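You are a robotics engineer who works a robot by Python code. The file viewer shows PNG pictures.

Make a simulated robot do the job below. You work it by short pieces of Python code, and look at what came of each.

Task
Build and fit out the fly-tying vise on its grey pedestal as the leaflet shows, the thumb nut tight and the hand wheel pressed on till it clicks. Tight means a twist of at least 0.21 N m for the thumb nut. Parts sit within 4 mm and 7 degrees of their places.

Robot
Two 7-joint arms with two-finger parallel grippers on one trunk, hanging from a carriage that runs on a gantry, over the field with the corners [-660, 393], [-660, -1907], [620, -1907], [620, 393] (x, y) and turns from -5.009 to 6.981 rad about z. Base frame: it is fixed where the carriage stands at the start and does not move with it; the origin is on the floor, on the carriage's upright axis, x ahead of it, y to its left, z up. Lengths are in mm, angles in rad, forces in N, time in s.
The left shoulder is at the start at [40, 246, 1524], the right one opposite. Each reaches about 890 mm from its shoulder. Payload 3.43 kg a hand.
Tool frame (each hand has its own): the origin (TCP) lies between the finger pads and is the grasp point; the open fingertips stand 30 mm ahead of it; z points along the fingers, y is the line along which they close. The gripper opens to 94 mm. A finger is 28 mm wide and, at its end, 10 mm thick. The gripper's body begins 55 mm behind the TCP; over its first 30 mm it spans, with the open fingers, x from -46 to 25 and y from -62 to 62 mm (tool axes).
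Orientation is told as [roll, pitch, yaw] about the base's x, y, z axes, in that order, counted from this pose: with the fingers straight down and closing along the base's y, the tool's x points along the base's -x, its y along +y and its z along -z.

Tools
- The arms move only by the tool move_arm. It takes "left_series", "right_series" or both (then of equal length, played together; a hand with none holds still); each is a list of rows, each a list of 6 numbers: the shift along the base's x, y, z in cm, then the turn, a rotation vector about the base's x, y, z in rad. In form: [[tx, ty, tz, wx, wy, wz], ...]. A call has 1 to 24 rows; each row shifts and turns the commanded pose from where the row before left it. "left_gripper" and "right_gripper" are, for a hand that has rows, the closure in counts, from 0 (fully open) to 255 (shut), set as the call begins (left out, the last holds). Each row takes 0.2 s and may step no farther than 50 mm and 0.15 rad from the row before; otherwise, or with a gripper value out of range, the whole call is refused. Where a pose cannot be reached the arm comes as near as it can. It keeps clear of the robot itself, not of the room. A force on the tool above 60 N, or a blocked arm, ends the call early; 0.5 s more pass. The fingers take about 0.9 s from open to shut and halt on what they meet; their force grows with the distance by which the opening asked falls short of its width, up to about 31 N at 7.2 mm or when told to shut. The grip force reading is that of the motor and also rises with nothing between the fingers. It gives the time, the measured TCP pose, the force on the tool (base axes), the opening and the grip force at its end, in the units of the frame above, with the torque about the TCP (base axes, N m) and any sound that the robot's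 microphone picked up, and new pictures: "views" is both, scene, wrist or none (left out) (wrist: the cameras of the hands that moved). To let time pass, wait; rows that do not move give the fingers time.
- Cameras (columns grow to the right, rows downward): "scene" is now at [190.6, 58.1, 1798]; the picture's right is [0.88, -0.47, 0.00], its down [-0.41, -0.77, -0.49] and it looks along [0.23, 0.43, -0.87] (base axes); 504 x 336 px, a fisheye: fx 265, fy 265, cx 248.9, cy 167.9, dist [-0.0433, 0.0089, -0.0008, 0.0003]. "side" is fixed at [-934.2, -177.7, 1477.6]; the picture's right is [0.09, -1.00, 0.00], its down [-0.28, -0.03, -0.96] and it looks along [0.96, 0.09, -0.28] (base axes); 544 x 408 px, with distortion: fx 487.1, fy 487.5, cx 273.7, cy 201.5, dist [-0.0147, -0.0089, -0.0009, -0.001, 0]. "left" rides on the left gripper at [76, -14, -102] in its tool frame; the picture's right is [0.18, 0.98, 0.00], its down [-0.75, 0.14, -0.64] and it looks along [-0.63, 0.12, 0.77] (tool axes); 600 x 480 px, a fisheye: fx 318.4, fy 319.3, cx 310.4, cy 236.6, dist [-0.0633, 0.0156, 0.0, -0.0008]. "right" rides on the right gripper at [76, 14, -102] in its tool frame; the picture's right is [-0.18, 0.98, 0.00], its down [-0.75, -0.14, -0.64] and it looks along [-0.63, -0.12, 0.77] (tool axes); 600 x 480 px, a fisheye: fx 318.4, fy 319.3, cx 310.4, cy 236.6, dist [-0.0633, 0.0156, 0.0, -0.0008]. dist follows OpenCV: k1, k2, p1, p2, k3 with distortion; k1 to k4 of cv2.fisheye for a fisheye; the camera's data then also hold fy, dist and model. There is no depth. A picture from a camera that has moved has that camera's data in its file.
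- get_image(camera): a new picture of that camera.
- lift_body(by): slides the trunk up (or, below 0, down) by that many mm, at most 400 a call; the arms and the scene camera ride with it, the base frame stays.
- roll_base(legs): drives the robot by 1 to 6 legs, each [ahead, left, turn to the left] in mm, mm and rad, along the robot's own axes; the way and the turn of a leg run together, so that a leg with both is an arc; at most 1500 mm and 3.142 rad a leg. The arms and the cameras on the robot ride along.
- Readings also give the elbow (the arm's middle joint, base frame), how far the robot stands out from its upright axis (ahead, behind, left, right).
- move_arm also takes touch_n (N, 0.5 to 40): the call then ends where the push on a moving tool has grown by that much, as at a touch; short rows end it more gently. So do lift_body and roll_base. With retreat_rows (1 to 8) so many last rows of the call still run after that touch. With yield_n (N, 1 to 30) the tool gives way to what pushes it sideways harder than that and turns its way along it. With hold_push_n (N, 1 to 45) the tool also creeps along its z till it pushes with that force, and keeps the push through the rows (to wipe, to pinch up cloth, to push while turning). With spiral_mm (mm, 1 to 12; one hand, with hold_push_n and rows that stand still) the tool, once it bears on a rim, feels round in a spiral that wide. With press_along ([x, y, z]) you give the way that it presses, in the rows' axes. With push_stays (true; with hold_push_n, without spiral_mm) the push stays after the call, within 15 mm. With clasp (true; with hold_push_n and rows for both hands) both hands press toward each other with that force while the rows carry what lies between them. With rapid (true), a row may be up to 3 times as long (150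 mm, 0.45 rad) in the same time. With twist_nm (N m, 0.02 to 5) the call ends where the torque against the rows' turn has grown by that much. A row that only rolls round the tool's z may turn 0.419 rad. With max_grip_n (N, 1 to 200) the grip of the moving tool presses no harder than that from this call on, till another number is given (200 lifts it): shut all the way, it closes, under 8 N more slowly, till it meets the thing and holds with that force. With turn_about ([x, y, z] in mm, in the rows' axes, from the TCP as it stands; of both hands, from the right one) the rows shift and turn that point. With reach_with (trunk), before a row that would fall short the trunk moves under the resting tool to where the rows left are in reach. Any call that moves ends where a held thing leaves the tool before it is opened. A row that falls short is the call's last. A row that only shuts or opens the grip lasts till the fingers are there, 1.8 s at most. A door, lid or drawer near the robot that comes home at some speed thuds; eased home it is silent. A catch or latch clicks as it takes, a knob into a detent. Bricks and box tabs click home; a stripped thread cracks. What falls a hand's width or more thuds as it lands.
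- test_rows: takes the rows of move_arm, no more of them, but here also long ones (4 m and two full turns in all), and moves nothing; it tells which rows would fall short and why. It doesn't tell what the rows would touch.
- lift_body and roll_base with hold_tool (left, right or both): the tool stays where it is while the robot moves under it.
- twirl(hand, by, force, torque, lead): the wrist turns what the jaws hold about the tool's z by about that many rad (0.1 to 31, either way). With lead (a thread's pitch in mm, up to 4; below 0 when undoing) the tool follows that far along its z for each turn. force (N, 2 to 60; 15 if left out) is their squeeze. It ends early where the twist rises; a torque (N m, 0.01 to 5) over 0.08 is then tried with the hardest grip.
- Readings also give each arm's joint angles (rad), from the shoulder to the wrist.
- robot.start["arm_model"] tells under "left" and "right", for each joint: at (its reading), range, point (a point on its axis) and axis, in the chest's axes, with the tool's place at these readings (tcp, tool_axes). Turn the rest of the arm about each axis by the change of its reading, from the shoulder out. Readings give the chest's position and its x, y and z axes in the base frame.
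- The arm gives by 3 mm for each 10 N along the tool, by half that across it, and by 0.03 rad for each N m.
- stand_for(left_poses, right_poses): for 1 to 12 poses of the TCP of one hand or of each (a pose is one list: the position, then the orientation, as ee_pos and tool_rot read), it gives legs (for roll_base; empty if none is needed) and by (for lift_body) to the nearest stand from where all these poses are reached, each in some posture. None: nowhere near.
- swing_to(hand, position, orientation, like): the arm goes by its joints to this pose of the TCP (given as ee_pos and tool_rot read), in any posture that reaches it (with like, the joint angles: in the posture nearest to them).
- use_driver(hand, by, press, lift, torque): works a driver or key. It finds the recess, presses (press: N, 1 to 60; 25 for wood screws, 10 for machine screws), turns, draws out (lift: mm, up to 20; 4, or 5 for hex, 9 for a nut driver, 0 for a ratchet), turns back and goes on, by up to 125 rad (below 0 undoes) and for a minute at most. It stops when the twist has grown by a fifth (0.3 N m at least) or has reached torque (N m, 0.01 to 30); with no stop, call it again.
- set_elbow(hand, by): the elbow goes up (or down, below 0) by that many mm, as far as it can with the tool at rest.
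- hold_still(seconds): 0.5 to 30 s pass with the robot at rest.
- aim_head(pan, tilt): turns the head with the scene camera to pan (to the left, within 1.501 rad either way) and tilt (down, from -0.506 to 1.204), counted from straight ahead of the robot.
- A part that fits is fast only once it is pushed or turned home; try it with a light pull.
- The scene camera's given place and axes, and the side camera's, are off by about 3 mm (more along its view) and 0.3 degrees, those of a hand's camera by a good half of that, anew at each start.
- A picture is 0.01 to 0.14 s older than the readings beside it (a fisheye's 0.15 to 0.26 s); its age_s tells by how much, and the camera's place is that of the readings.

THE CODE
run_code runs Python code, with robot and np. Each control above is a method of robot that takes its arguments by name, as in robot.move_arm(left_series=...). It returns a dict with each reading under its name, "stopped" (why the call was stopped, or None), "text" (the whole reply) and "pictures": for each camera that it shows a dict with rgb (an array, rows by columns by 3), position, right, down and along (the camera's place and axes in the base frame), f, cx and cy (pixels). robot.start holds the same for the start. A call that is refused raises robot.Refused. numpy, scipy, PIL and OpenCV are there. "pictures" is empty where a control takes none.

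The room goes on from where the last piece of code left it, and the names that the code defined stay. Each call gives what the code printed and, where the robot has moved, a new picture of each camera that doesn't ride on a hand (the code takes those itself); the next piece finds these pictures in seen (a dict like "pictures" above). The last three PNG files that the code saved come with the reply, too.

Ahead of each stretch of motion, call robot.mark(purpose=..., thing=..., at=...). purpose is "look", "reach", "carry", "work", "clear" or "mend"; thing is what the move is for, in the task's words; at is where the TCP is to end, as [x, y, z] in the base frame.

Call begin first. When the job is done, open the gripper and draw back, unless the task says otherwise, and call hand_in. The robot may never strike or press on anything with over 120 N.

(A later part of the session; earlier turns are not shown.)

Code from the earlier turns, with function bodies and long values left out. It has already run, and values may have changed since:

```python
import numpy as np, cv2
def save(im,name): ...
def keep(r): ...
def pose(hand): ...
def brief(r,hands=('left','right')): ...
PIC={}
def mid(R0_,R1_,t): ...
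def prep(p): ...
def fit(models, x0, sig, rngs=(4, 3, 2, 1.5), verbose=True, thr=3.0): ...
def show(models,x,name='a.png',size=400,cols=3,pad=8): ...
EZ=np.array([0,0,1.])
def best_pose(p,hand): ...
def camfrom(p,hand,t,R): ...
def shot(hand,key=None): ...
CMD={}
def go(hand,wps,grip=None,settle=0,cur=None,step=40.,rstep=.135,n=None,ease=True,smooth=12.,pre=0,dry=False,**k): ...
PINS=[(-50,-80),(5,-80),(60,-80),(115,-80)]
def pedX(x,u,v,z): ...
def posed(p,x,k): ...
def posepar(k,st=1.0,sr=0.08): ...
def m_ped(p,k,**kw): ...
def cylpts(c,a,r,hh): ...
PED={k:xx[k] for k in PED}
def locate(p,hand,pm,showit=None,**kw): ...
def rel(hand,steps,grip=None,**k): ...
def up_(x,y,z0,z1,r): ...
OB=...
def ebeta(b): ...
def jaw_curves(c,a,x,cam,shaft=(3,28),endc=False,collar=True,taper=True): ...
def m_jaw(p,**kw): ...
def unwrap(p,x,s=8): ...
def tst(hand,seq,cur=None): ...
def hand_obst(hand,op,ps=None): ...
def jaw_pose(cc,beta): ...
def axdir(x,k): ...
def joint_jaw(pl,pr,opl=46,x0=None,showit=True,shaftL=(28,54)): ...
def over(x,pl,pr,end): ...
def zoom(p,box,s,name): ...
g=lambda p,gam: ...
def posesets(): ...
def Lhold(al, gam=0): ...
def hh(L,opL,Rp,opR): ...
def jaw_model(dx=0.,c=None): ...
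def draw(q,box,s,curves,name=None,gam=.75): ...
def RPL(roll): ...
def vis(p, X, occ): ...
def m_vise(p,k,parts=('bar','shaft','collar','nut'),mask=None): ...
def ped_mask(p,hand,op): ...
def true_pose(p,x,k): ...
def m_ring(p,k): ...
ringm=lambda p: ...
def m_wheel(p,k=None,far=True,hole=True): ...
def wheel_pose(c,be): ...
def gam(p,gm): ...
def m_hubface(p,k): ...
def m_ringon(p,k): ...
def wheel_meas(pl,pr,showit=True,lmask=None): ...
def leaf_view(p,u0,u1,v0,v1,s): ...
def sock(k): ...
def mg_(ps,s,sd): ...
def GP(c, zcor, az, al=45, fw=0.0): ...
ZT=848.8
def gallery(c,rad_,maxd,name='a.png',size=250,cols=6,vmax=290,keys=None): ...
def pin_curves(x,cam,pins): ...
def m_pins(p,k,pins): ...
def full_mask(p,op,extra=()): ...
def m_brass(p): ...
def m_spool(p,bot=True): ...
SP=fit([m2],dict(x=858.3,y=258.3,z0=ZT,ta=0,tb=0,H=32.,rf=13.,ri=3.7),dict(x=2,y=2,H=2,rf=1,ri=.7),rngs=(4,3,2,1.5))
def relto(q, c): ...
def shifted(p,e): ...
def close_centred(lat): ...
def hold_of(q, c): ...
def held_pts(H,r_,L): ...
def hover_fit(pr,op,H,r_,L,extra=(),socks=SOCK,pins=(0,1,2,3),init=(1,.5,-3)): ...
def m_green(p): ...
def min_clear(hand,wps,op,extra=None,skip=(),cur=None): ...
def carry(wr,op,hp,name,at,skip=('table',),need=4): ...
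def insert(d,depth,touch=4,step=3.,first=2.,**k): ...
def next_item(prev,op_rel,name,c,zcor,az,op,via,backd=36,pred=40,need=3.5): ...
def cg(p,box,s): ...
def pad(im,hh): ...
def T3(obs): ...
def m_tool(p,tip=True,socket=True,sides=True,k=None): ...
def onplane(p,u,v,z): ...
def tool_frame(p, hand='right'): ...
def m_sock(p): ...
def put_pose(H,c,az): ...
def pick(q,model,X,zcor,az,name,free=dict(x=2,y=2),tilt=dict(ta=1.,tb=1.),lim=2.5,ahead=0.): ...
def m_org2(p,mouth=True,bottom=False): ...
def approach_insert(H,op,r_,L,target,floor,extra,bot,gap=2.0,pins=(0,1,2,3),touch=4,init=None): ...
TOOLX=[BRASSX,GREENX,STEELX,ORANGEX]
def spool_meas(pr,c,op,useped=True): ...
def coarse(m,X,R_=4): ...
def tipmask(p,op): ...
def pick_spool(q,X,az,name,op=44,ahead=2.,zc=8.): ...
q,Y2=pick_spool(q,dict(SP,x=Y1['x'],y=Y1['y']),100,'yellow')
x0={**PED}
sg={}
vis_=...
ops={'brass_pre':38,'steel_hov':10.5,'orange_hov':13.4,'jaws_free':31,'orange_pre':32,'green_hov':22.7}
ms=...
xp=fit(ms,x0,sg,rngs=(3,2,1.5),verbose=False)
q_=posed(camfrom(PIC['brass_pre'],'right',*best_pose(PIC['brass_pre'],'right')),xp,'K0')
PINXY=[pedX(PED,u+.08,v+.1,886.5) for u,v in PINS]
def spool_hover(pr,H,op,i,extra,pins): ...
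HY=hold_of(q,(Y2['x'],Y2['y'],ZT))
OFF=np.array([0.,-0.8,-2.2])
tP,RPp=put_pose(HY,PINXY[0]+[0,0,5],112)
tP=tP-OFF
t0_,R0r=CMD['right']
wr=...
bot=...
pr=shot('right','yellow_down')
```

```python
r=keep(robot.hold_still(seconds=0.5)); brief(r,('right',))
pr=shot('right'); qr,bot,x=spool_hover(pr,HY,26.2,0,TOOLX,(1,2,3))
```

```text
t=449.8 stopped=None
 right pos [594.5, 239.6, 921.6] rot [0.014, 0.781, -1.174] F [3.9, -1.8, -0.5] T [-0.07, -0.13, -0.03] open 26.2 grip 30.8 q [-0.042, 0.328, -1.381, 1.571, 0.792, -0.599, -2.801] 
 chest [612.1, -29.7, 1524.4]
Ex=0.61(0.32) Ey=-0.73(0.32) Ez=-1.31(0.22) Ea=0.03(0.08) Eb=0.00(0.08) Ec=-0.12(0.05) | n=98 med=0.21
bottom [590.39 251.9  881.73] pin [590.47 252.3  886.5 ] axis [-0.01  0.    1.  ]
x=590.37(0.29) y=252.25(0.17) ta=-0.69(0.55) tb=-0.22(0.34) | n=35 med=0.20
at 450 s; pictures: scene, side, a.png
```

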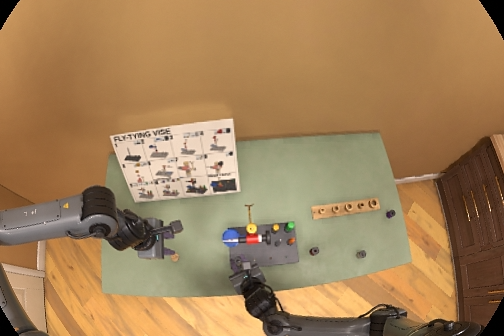

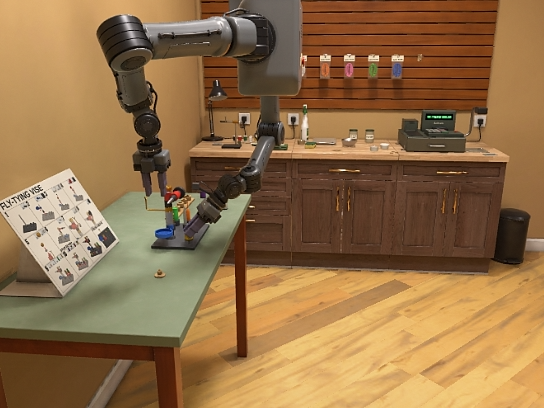

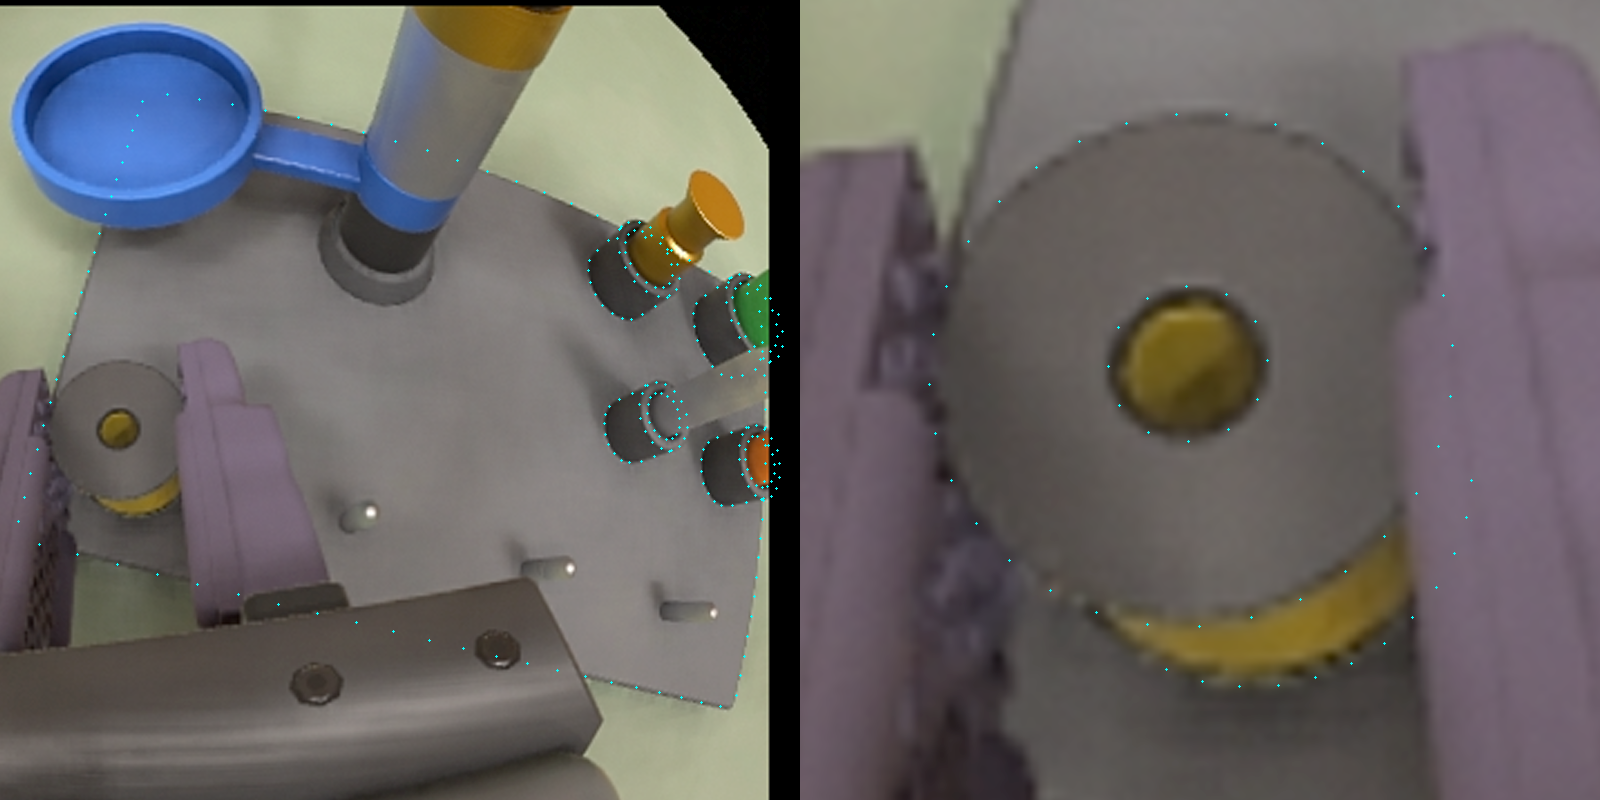

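```python
z0=pose('right')[0][2]
r=rel('right',[(1.1,-0.5,-0.5)],ease=None) if False else rel('right',[(1.1,-0.5,-0.5)])
r=rel('right',[(0,0,-3)]*7+[(0,0,-1.5)]*2,touch_n=6,yield_n=1.5); print('went down',z0-pose('right')[0][2])
pr=shot('right','yellow_down'); qr,bot,x=spool_hover(pr,HY,26.2,0,TOOLX,(1,2,3))
```

```text
t=450.2 stopped=None
 right pos [594.8, 239.4, 921.4] rot [0.011, 0.792, -1.172] F [1.7, -1.5, 0.3] T [-0.02, -0.07, -0.06] open 26.2 grip 30.8 q [-0.042, 0.333, -1.384, 1.571, 0.789, -0.583, -2.798] 
 chest [612.0, -29.5, 1524.4] right joints allow a turn about the tool's z of: [3.142, -1.396]
t=452.2 stopped=stopped in row 8 (right hand): the force on the tool changed by as much as was asked; the commanded pose now lies on the row's line, as far along as the tool got
 right pos [594.7, 239.4, 904.6] rot [0.012, 0.794, -1.172] F [2.1, -0.5, 0.5] T [-0.01, -0.04, -0.03] open 26.2 grip 30.6 q [-0.038, 0.318, -1.381, 1.506, 0.764, -0.548, -2.758] 
 chest [612.0, -29.5, 1524.4] right joints allow a turn about the tool's z of: [3.142, -1.396] stopped in row 8 (right hand): the force on the tool changed by as much as was asked; the commanded pose now lies on the row's line, as far along as the tool got
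went down 17.0
Ex=0.90(0.31) Ey=-0.55(0.28) Ez=-1.04(0.23) Ea=0.06(0.09) Eb=0.08(0.08) Ec=-0.04(0.05) | n=87 med=0.24
bottom [590.33 252.05 865.55] pin [590.47 252.3  886.5 ] axis [-0.   -0.01  1.  ]
x=590.13(0.24) y=252.60(0.18) ta=0.09(0.46) tb=-1.23(0.34) | n=37 med=0.20
at 452 s; pictures: scene, side, a.png
```

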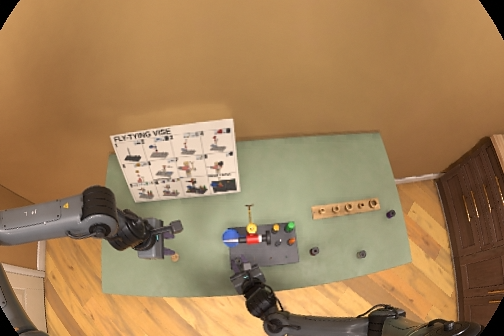

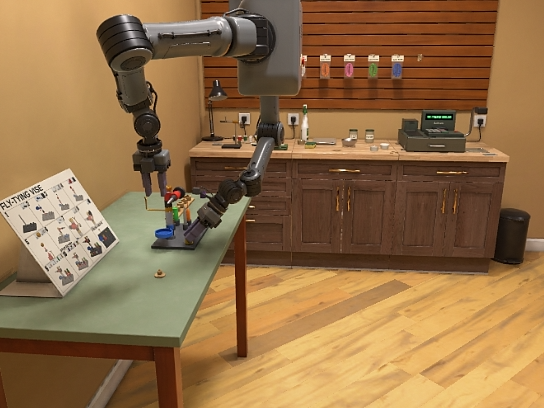

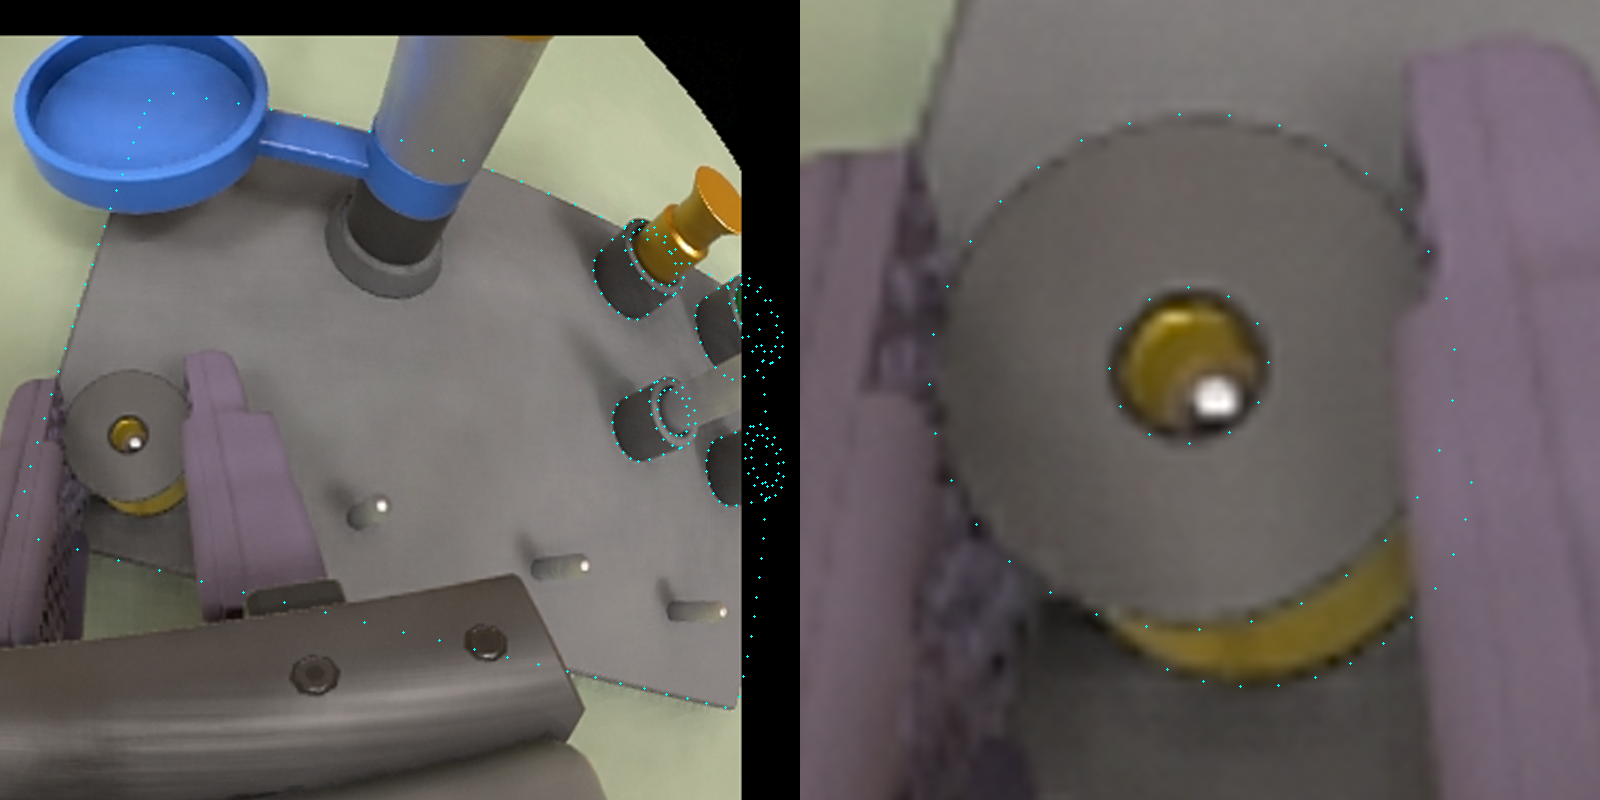

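```python
OB['yellow']=up_(*PINXY[0][:2],861.5,893.5,14); YX=cylpts([*PINXY[0][:2],894],EZ,14.5,32)
pb,pr=next_item('yellow spool',42,'red spool',(859.0,255.7),ZT+8,105,44,[((680,200,945),.3),((830,205,940),.9)],pred=42)
if pr is not None:
    pb=shot_=camfrom(PIC['yellow_free'],'right',*best_pose(PIC['yellow_free'],'right')); prep(pb)
    q=locate(pr,'right',full_mask(shifted(pr,np.array([0,0,-1.5])),44,TOOLX+[YX]),boss=False,stem=None) if False else None
    a,b=posepar('E',1.5,.1); a['Ez']=-1.5; pm=full_mask(pr,44,TOOLX+[YX]); ms=[m_ped(pm,'E',boss=False,stem=None),m_pins(pm,'E',(1,2,3))]
    x=fit(ms,{**PED,**a},b,rngs=(4,3,2,1.5)); q=true_pose(pr,x,'E')
    m=m_spool(tipmask(q,44)); R1_=fit([m],coarse(m,dict(SP,x=858.7,y=257.7)),dict(x=1,y=1,H=1.,rf=.4,ri=.2),rngs=(2,1.5,1.2),thr=2)
    save(np.hstack([show(ms[:1],x,None,size=600),show([m],R1_,None,size=600)]),'a.png'); print(q['t'],pr['t'])
```

```text
clearance {'plate': (11.8, 'finger', 0.0), 'pins': (13.7, 'finger', 0.0), 'yellow': (6.1, 'finger', 0.0)}
clearance {'pins': (20.9, 'finger', 0.3), 'yellow': (19.9, 'finger', 0.0), 'red': (8.8, 'finger', 9.3)}
every row is in reach
t=453.9 stopped=None
 right pos [604.7, 215.1, 929.4] rot [0.01, 0.793, -1.171] F [0.1, -0.9, 0.4] T [-0.01, 0.01, 0.04] open 42.6 grip 0.0 q [-0.079, 0.372, -1.415, 1.634, 0.855, -0.574, -2.838] 
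 chest [611.7, -29.4, 1524.5] right joints allow a turn about the tool's z of: [3.665, -1.047]
 read-cmd [ 0.43 -0.47 -0.43] [-0.08  0.05  0.14]
t=456.3 stopped=None
 right pos [869.7, 217.7, 918.5] rot [-0.001, 0.783, -1.308] F [-0.9, 0.4, 0.5] T [-0.01, 0.01, 0.0] open 44.4 grip 0.1 q [-0.147, 0.967, -1.312, 1.78, 0.698, -0.36, -2.365] 
 chest [611.7, -29.5, 1524.5] right joints allow a turn about the tool's z of: [6.283, -0.698]
 read-cmd [ 0.09  0.81 -1.31] [-0.14  0.    0.1 ]
Ex=1.15(0.19) Ey=-0.60(0.31) Ez=-0.94(0.37) Ea=0.03(0.09) Eb=0.01(0.06) Ec=0.09(0.05) | n=132 med=0.23
x=858.97(0.08) y=257.78(0.13) H=31.48(0.43) rf=13.87(0.07) ri=4.09(0.07) | n=55 med=0.19
[870.31 217.03 916.73] [869.19 217.6  917.66]
at 456 s; pictures: scene, side, r.png, b.png, a.png
```

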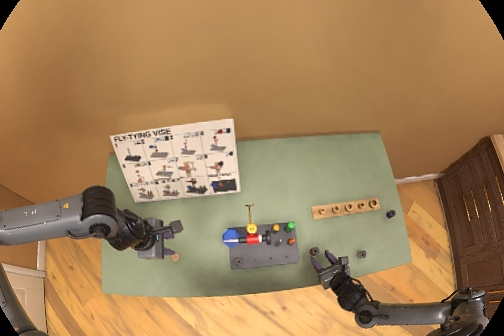

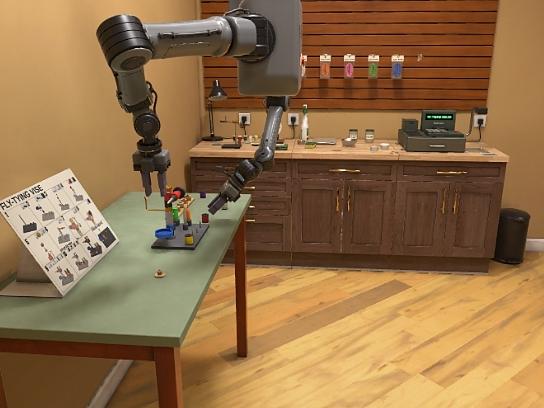

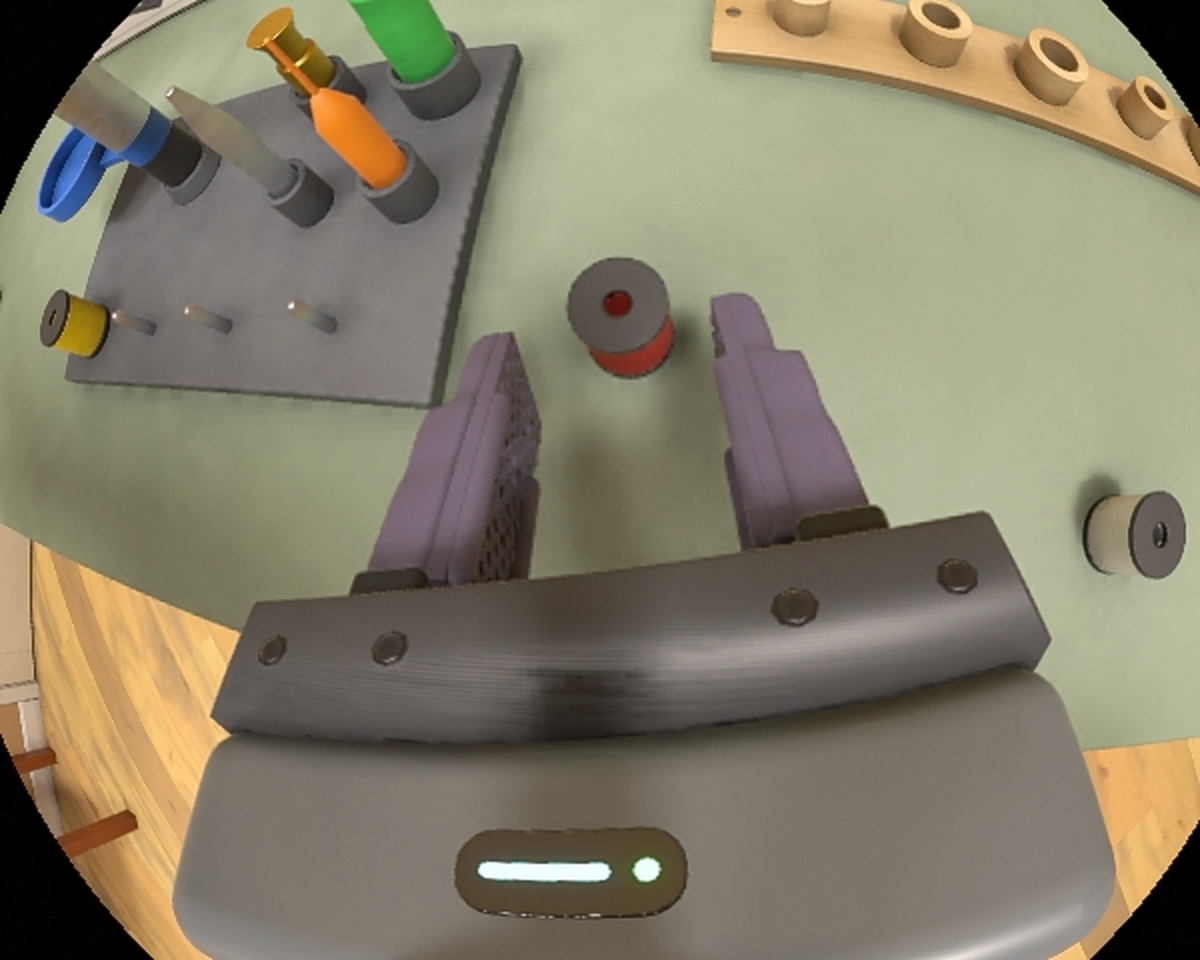

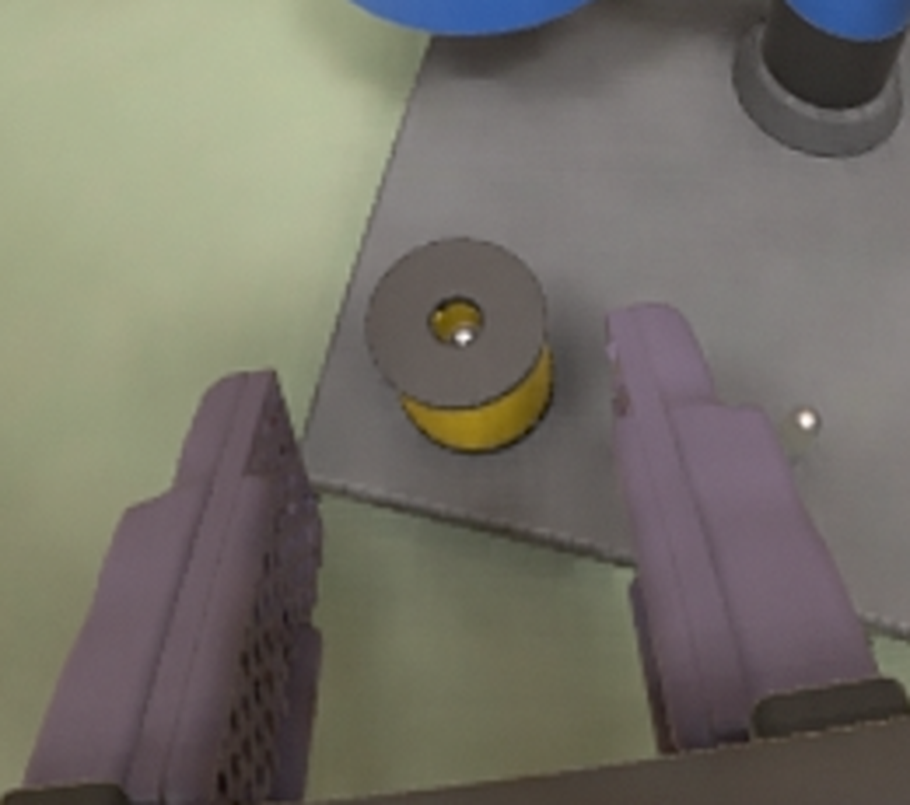

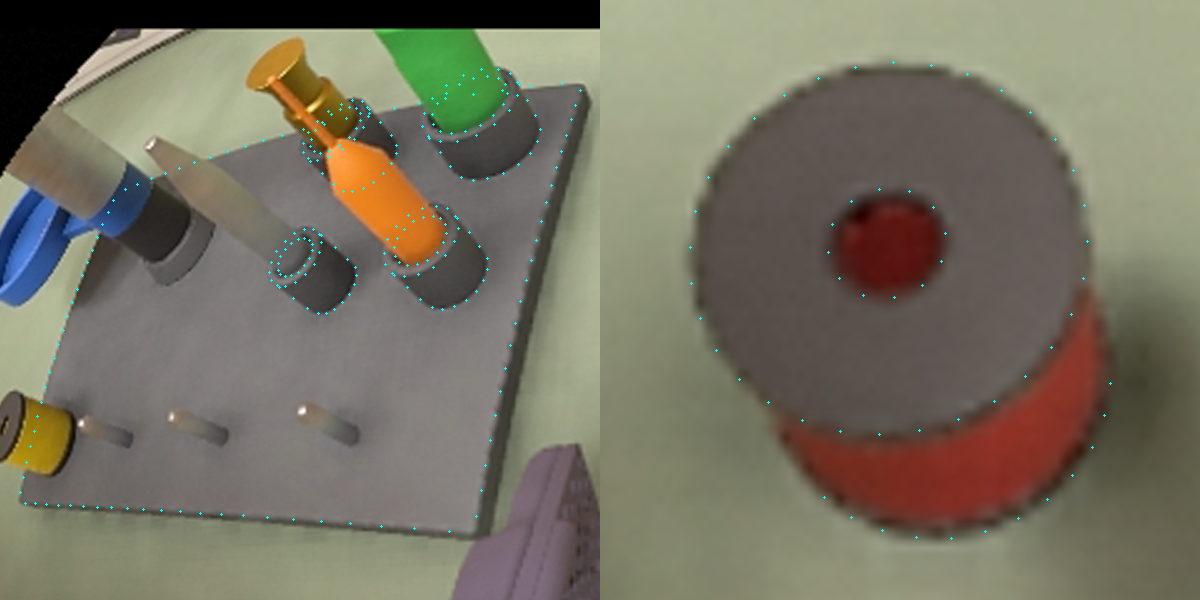

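```python
RQ=q; RX=dict(x)
qb=locate(pb,'right',full_mask(pb,42,TOOLX+[YX]),boss=True,stem=None)
ms=[m_spool(tipmask(qb,42)),m_spool(dict(RQ,mask=None))]
Y3=fit(ms,dict(SP,x=PINXY[0][0],y=PINXY[0][1],z0=862.,H=31.4),dict(x=1,y=1,z0=2,H=1,rf=.4,ri=.3),rngs=(3,2,1.5),thr=2); show(ms,Y3,'a.png',size=600)
```

```text
Ex=0.78(0.26) Ey=-1.80(0.22) Ez=-0.26(0.17) Ea=0.02(0.06) Eb=-0.00(0.06) Ec=0.00(0.04) | n=96 med=0.14
x=589.86(0.07) y=252.27(0.06) z0=862.52(0.21) H=31.54(0.22) rf=14.08(0.05) ri=4.13(0.09) | n=112 med=0.17
at 456 s; pictures: a.png
```

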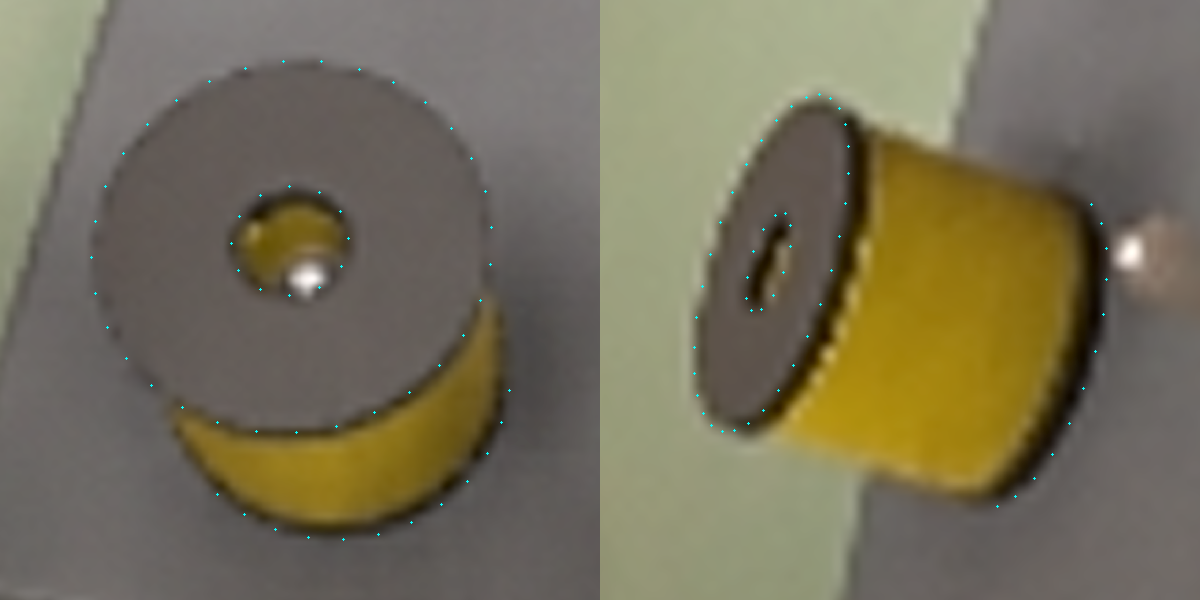

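```python
SP.update(H=31.5,rf=14.05,ri=4.13)
def spool_held(q,X):
    m=m_spool(q); X2=fit([m],dict(X,z0=ZT-1.3,ta=0,tb=0),dict(x=1,y=1,z0=1.5,ta=.7,tb=.7),rngs=(2,1.5),thr=2)
    H=hold_of(q,(X2['x'],X2['y'],X2['z0'])); print(H); return H
EOFF=np.array([RX['Ex'],RX['Ey'],RX['Ez']])
q,R2_=pick_spool(RQ,dict(SP,x=R1_['x'],y=R1_['y']),105,'red')
if q is not None:
    HR=spool_held(q,R2_); OB.pop('red',None); OFF=np.array([1.2,-1.2,-1.0])
    tP,RPp=put_pose(HR,PINXY[1]+[0,0,6],108); tP=tP-OFF; t0_,R0r=CMD['right']
    wr=[(t0_+[0,-3,46],R0r,25),(np.array([800,225,950.]),mid(R0r,RPp,.5)),(tP+[20,-5,16],RPp),(tP,RPp,15)]
    pr=carry(wr,26.2,held_pts(HR,14,31),'red spool',tP-[0,0,31])
    if pr is not None:
        import shutil; shutil.copy('a.png','b.png'); qr,bot,x=spool_hover(pr,HR,26.2,1,TOOLX+[YX],(2,3))
```

```text
t=457.5 stopped=None
 right pos [861.7, 245.4, 891.8] rot [-0.001, 0.786, -1.311] F [0.4, -0.9, -0.5] T [-0.01, -0.01, 0.01] open 44.4 grip 0.0 q [-0.089, 0.885, -1.292, 1.658, 0.621, -0.346, -2.325] 
 chest [611.7, -29.5, 1524.5] right joints allow a turn about the tool's z of: [6.283, -0.873]
 read-cmd [-0.03  0.62  0.81] [ 0.02  0.05 -0.07]
x=859.63(0.05) y=257.39(0.05) | n=55 med=0.31
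before closing 0.34 1.18 858.6
t=459.3 stopped=None
 right pos [861.7, 245.3, 891.8] rot [-0.001, 0.786, -1.309] F [0.6, 0.3, -0.2] T [-0.02, -0.02, 0.01] open 25.1 grip 31.3 q [-0.089, 0.885, -1.292, 1.658, 0.621, -0.346, -2.325] 
 chest [611.7, -29.5, 1524.5] right joints allow a turn about the tool's z of: [6.283, -0.873]
x=858.98(0.46) y=257.35(0.22) ta=0.46(0.86) tb=-0.37(0.43) | n=33 med=0.17
held (-0.21, 1.41, 858.6)
x=858.97(0.34) y=257.45(0.22) z0=848.28(0.55) ta=0.31(0.59) tb=-0.29(0.38) | n=33 med=0.22
{'c': array([-20.25,  -0.19,  38.38]), 'a': array([ 0.71, -0.  , -0.71])}
clearance {'pins': (12.4, 'held', 10.0), 'yellow': (21.9, 'finger', 10.0)}
every row is in reach
t=461.8 stopped=None
 right pos [647.9, 240.8, 934.6] rot [0.001, 0.784, -1.261] F [0.0, 0.2, -0.2] T [0.01, 0.04, -0.01] open 25.1 grip 30.7 q [-0.061, 0.461, -1.368, 1.7, 0.834, -0.618, -2.759] 
 chest [611.7, -29.5, 1524.5] right joints allow a turn about the tool's z of: [4.014, -1.047]
 read-cmd [-0.53 -0.67 -0.36] [-0.06 -0.08 -0.27]
Ex=1.17(0.32) Ey=-0.07(0.30) Ez=-1.10(0.17) Ea=0.10(0.08) Eb=-0.00(0.07) Ec=-0.06(0.05) | n=94 med=0.19
bottom [645.66 253.39 891.9 ] pin [645.47 252.41 886.5 ] axis [-0.  0.  1.]
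x=645.47(0.23) y=253.76(0.17) ta=0.65(0.44) tb=-1.00(0.32) | n=37 med=0.27
at 462 s; pictures: scene, side, b.png, a.png
```

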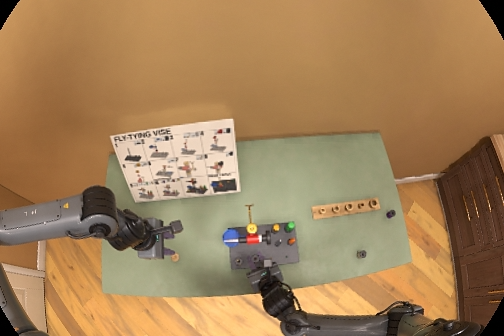

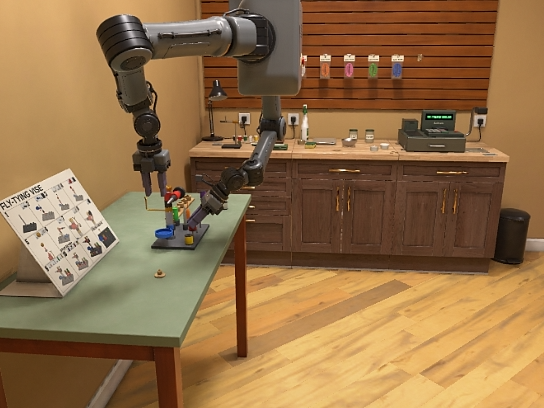

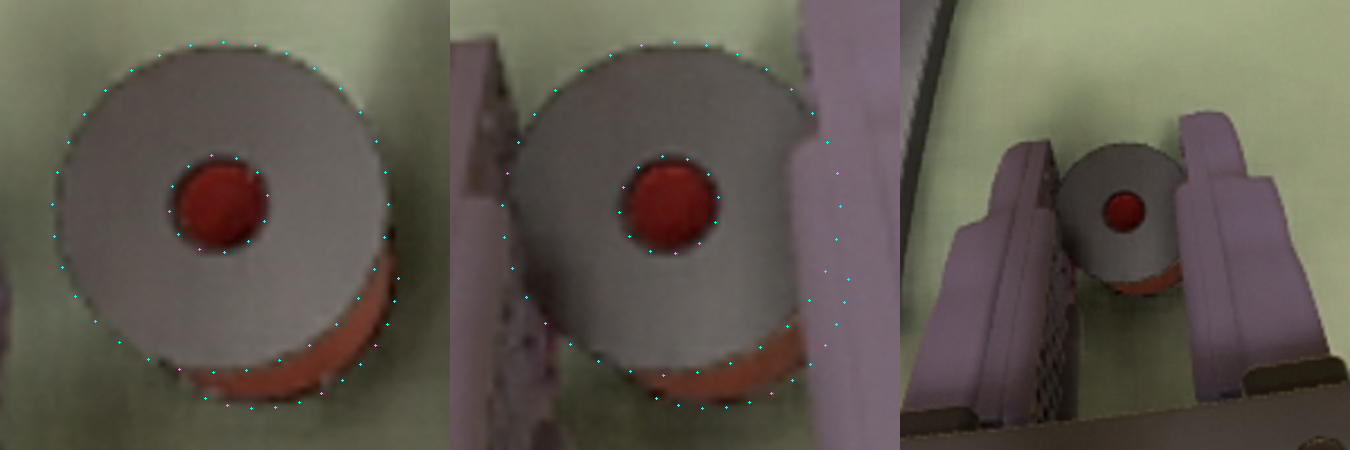

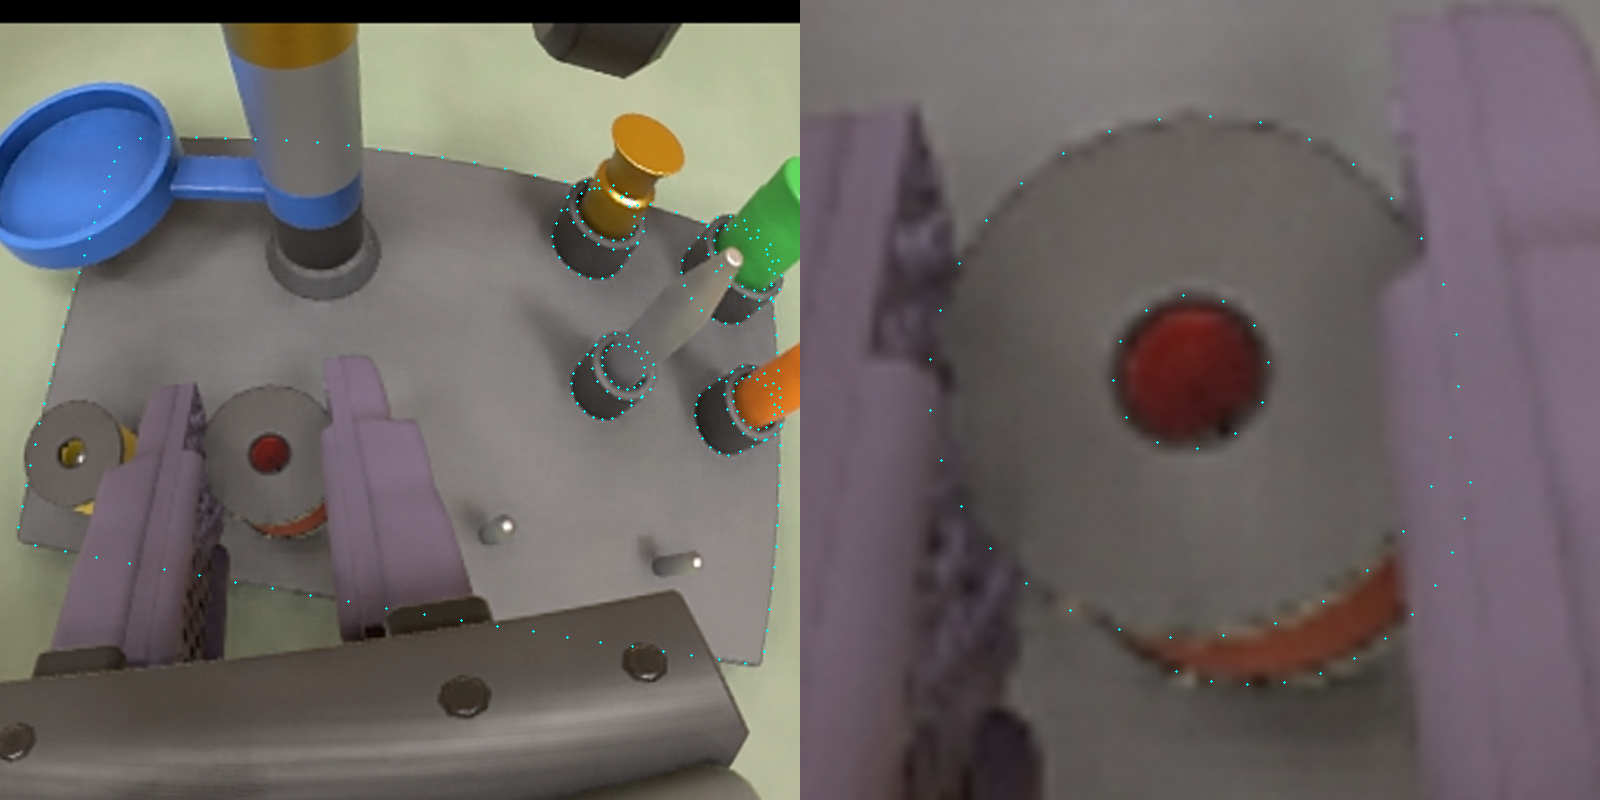

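```python
def spool_down(d,depth):
    z0=pose('right')[0][2]; c0=CMD['right']
    go('right',[(c0[0]+[d[0],d[1],-2.5],c0[1])],ease=False)
    n=int(np.ceil((depth-2.5)/3))
    r=rel('right',[(0,0,-3)]*n+[(0,0,-1.5)]*2,touch_n=6,yield_n=1.5); print('went down',z0-pose('right')[0][2],'of',depth); return r
d=PINXY[1]-bot+[0.2,-0.3,0]
r=spool_down(d,bot[2]-861.5)
pr=shot('right','red_down'); qr,bot,x=spool_hover(pr,HR,25.1,1,TOOLX+[YX],(2,3))
```

```text
t=462.3 stopped=None
 right pos [649.4, 240.5, 934.0] rot [0.001, 0.784, -1.262] F [0.9, 0.1, -0.8] T [0.01, 0.02, 0.03] open 25.1 grip 31.5 q [-0.061, 0.459, -1.37, 1.693, 0.834, -0.613, -2.756] 
 chest [611.7, -29.5, 1524.5] right joints allow a turn about the tool's z of: [4.014, -1.047]
 read-cmd [0.97 0.32 1.54] [-0.06 -0.08 -0.33]
t=465.0 stopped=stopped in row 11 (right hand): the force on the tool changed by as much as was asked; the commanded pose now lies on the row's line, as far along as the tool got
 right pos [648.6, 240.4, 902.9] rot [0.001, 0.784, -1.261] F [0.5, 0.8, 0.2] T [-0.01, 0.01, 0.02] open 25.1 grip 30.9 q [-0.058, 0.429, -1.365, 1.585, 0.789, -0.559, -2.69] 
 chest [611.7, -29.5, 1524.5] right joints allow a turn about the tool's z of: [3.665, -1.222] stopped in row 11 (right hand): the force on the tool changed by as much as was asked; the commanded pose now lies on the row's line, as far along as the tool got
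went down 31.700000000000045 of 30.39748541909819
Ex=0.56(0.27) Ey=-0.77(0.24) Ez=-0.22(0.14) Ea=0.04(0.07) Eb=-0.04(0.06) Ec=-0.00(0.04) | n=108 med=0.22
bottom [644.97 252.32 862.35] pin [645.47 252.41 886.5 ] axis [-0.  0.  1.]
x=644.89(0.29) y=252.34(0.18) ta=0.36(0.54) tb=-0.19(0.35) | n=34 med=0.29
at 465 s; pictures: scene, side, a.png
```

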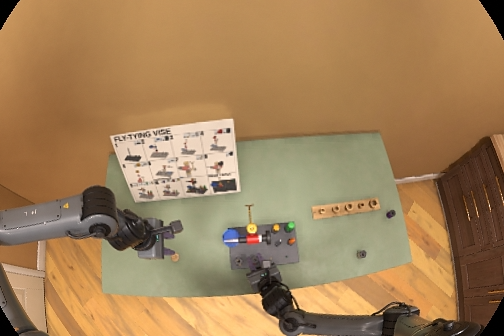

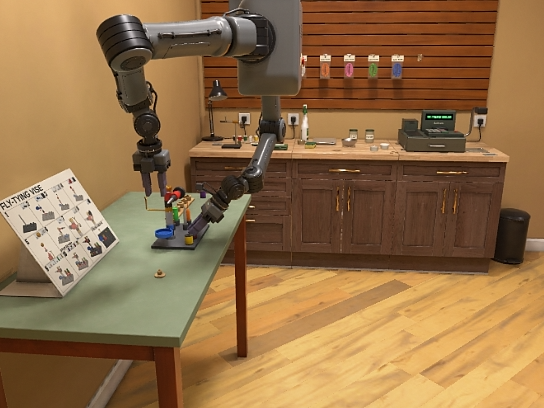

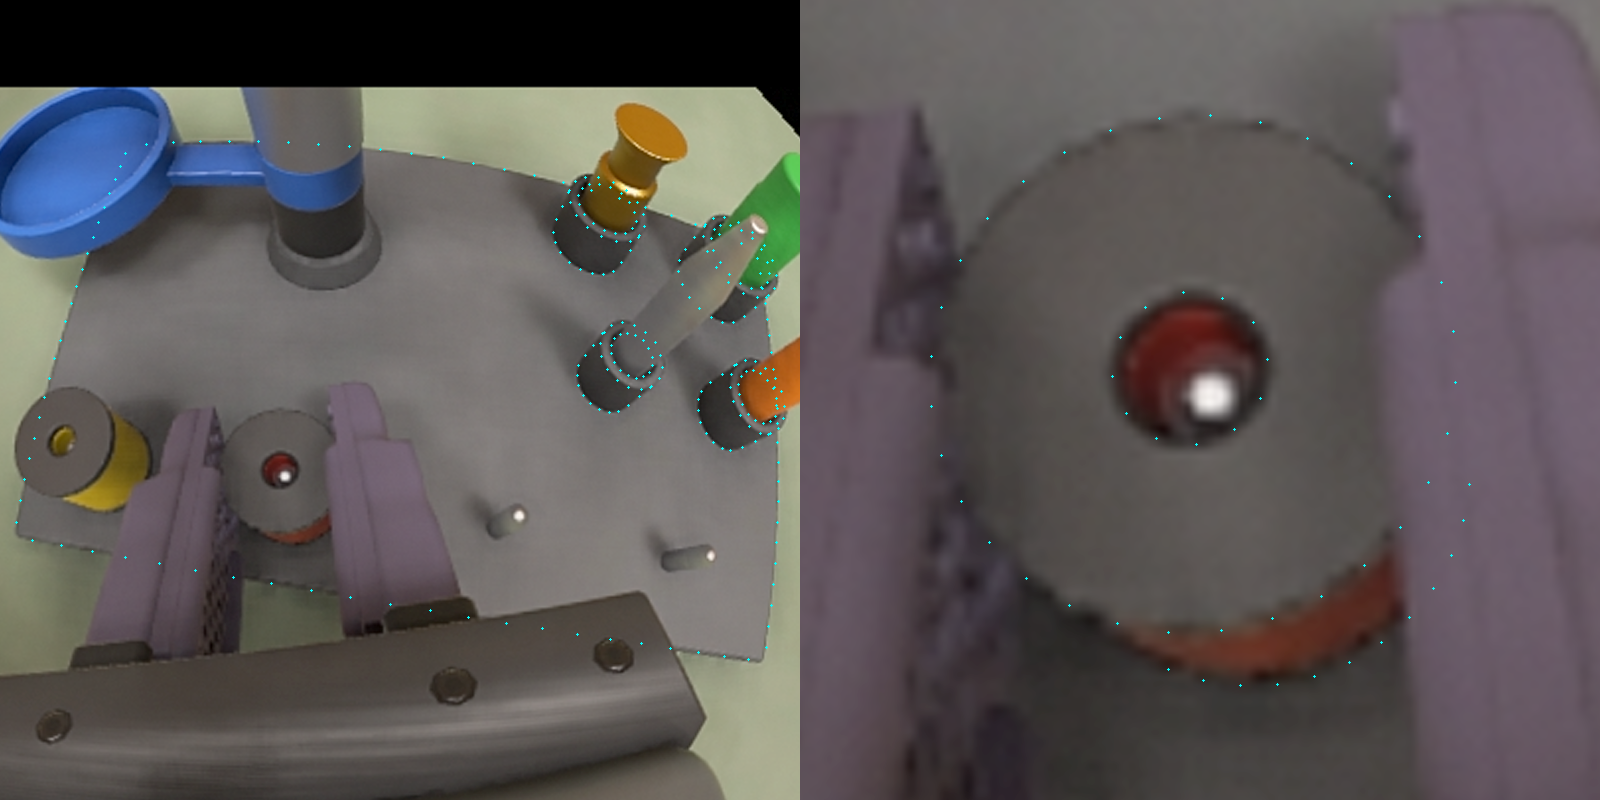

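```python
OB['red']=up_(*PINXY[1][:2],861.5,893.5,14); RXX=cylpts([*PINXY[1][:2],894],EZ,14.5,32)
OFF=np.array([0.3,-0.3,-0.8])
pb,pr=next_item('red spool',37,'white spool',(1038.3,212.3),ZT+8,105,44,[((740,200,948),.3),((1000,175,942),.9)],pred=42,need=3)
def spool_pre(pr,c,extra,pins,op=44):
    global EOFF
    a,b=posepar('E',1.2,.1); a['Ez']=-1.; pm=full_mask(pr,op,extra); ms=[m_ped(pm,'E',boss=False,stem=None)]
    x=fit(ms,{**PED,**a},b,rngs=(3,2,1.5)); q=true_pose(pr,x,'E')
    m=m_spool(tipmask(q,op)); X=fit([m],coarse(m,dict(SP,x=c[0],y=c[1]),5),dict(x=1,y=1,z0=1.5),rngs=(2,1.5,1.2),thr=2)
    save(np.hstack([show(ms[:1],x,None,size=600),show([m],X,None,size=600)]),'a.png'); EOFF=q['t']-pr['t']; print(q['t'],EOFF); return q,X
if pr is not None: WQ,W_=spool_pre(pr,(1038.3,214.3),TOOLX+[YX,RXX],(2,3))
```

```text
clearance {'plate': (10.3, 'finger', 0.0), 'yellow': (9.3, 'finger', 0.0), 'red': (3.8, 'finger', 0.0)}
clearance {'pins': (21.5, 'finger', 0.3), 'red': (18.4, 'finger', 0.0), 'white': (6.7, 'finger', 13.0)}
every row is in reach
t=466.7 stopped=None
 right pos [657.1, 218.2, 929.8] rot [-0.001, 0.781, -1.258] F [0.1, -0.3, 0.1] T [-0.01, 0.03, 0.04] open 37.2 grip 0.1 q [-0.096, 0.482, -1.393, 1.705, 0.873, -0.581, -2.766] 
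 chest [611.6, -29.5, 1524.5] right joints allow a turn about the tool's z of: [4.363, -0.873]
 read-cmd [0.78 2.02 1.41] [-0.19  0.02  0.25]
t=469.5 stopped=None
 right pos [1047.6, 173.6, 919.4] rot [-0.001, 0.791, -1.305] F [0.1, -0.2, 0.0] T [-0.02, 0.01, 0.0] open 44.1 grip 0.2 q [-0.244, 1.229, -1.319, 1.587, 0.74, -0.012, -2.054] 
 chest [611.7, -29.5, 1524.5] right joints allow a turn about the tool's z of: [6.283, -1.047]
 read-cmd [-1.01  0.61  0.99] [0.3  0.12 0.27]
Ex=-0.18(0.50) Ey=-0.80(0.53) Ez=-0.43(0.58) Ea=-0.04(0.08) Eb=-0.07(0.06) Ec=0.05(0.07) | n=87 med=0.25
x=1038.08(0.10) y=213.32(0.16) z0=848.75(0.45) | n=56 med=0.27
[1048.01  173.38  918.46] [-0.05 -0.9  -0.46]
at 470 s; pictures: scene, side, r.png, b.png, a.png
```

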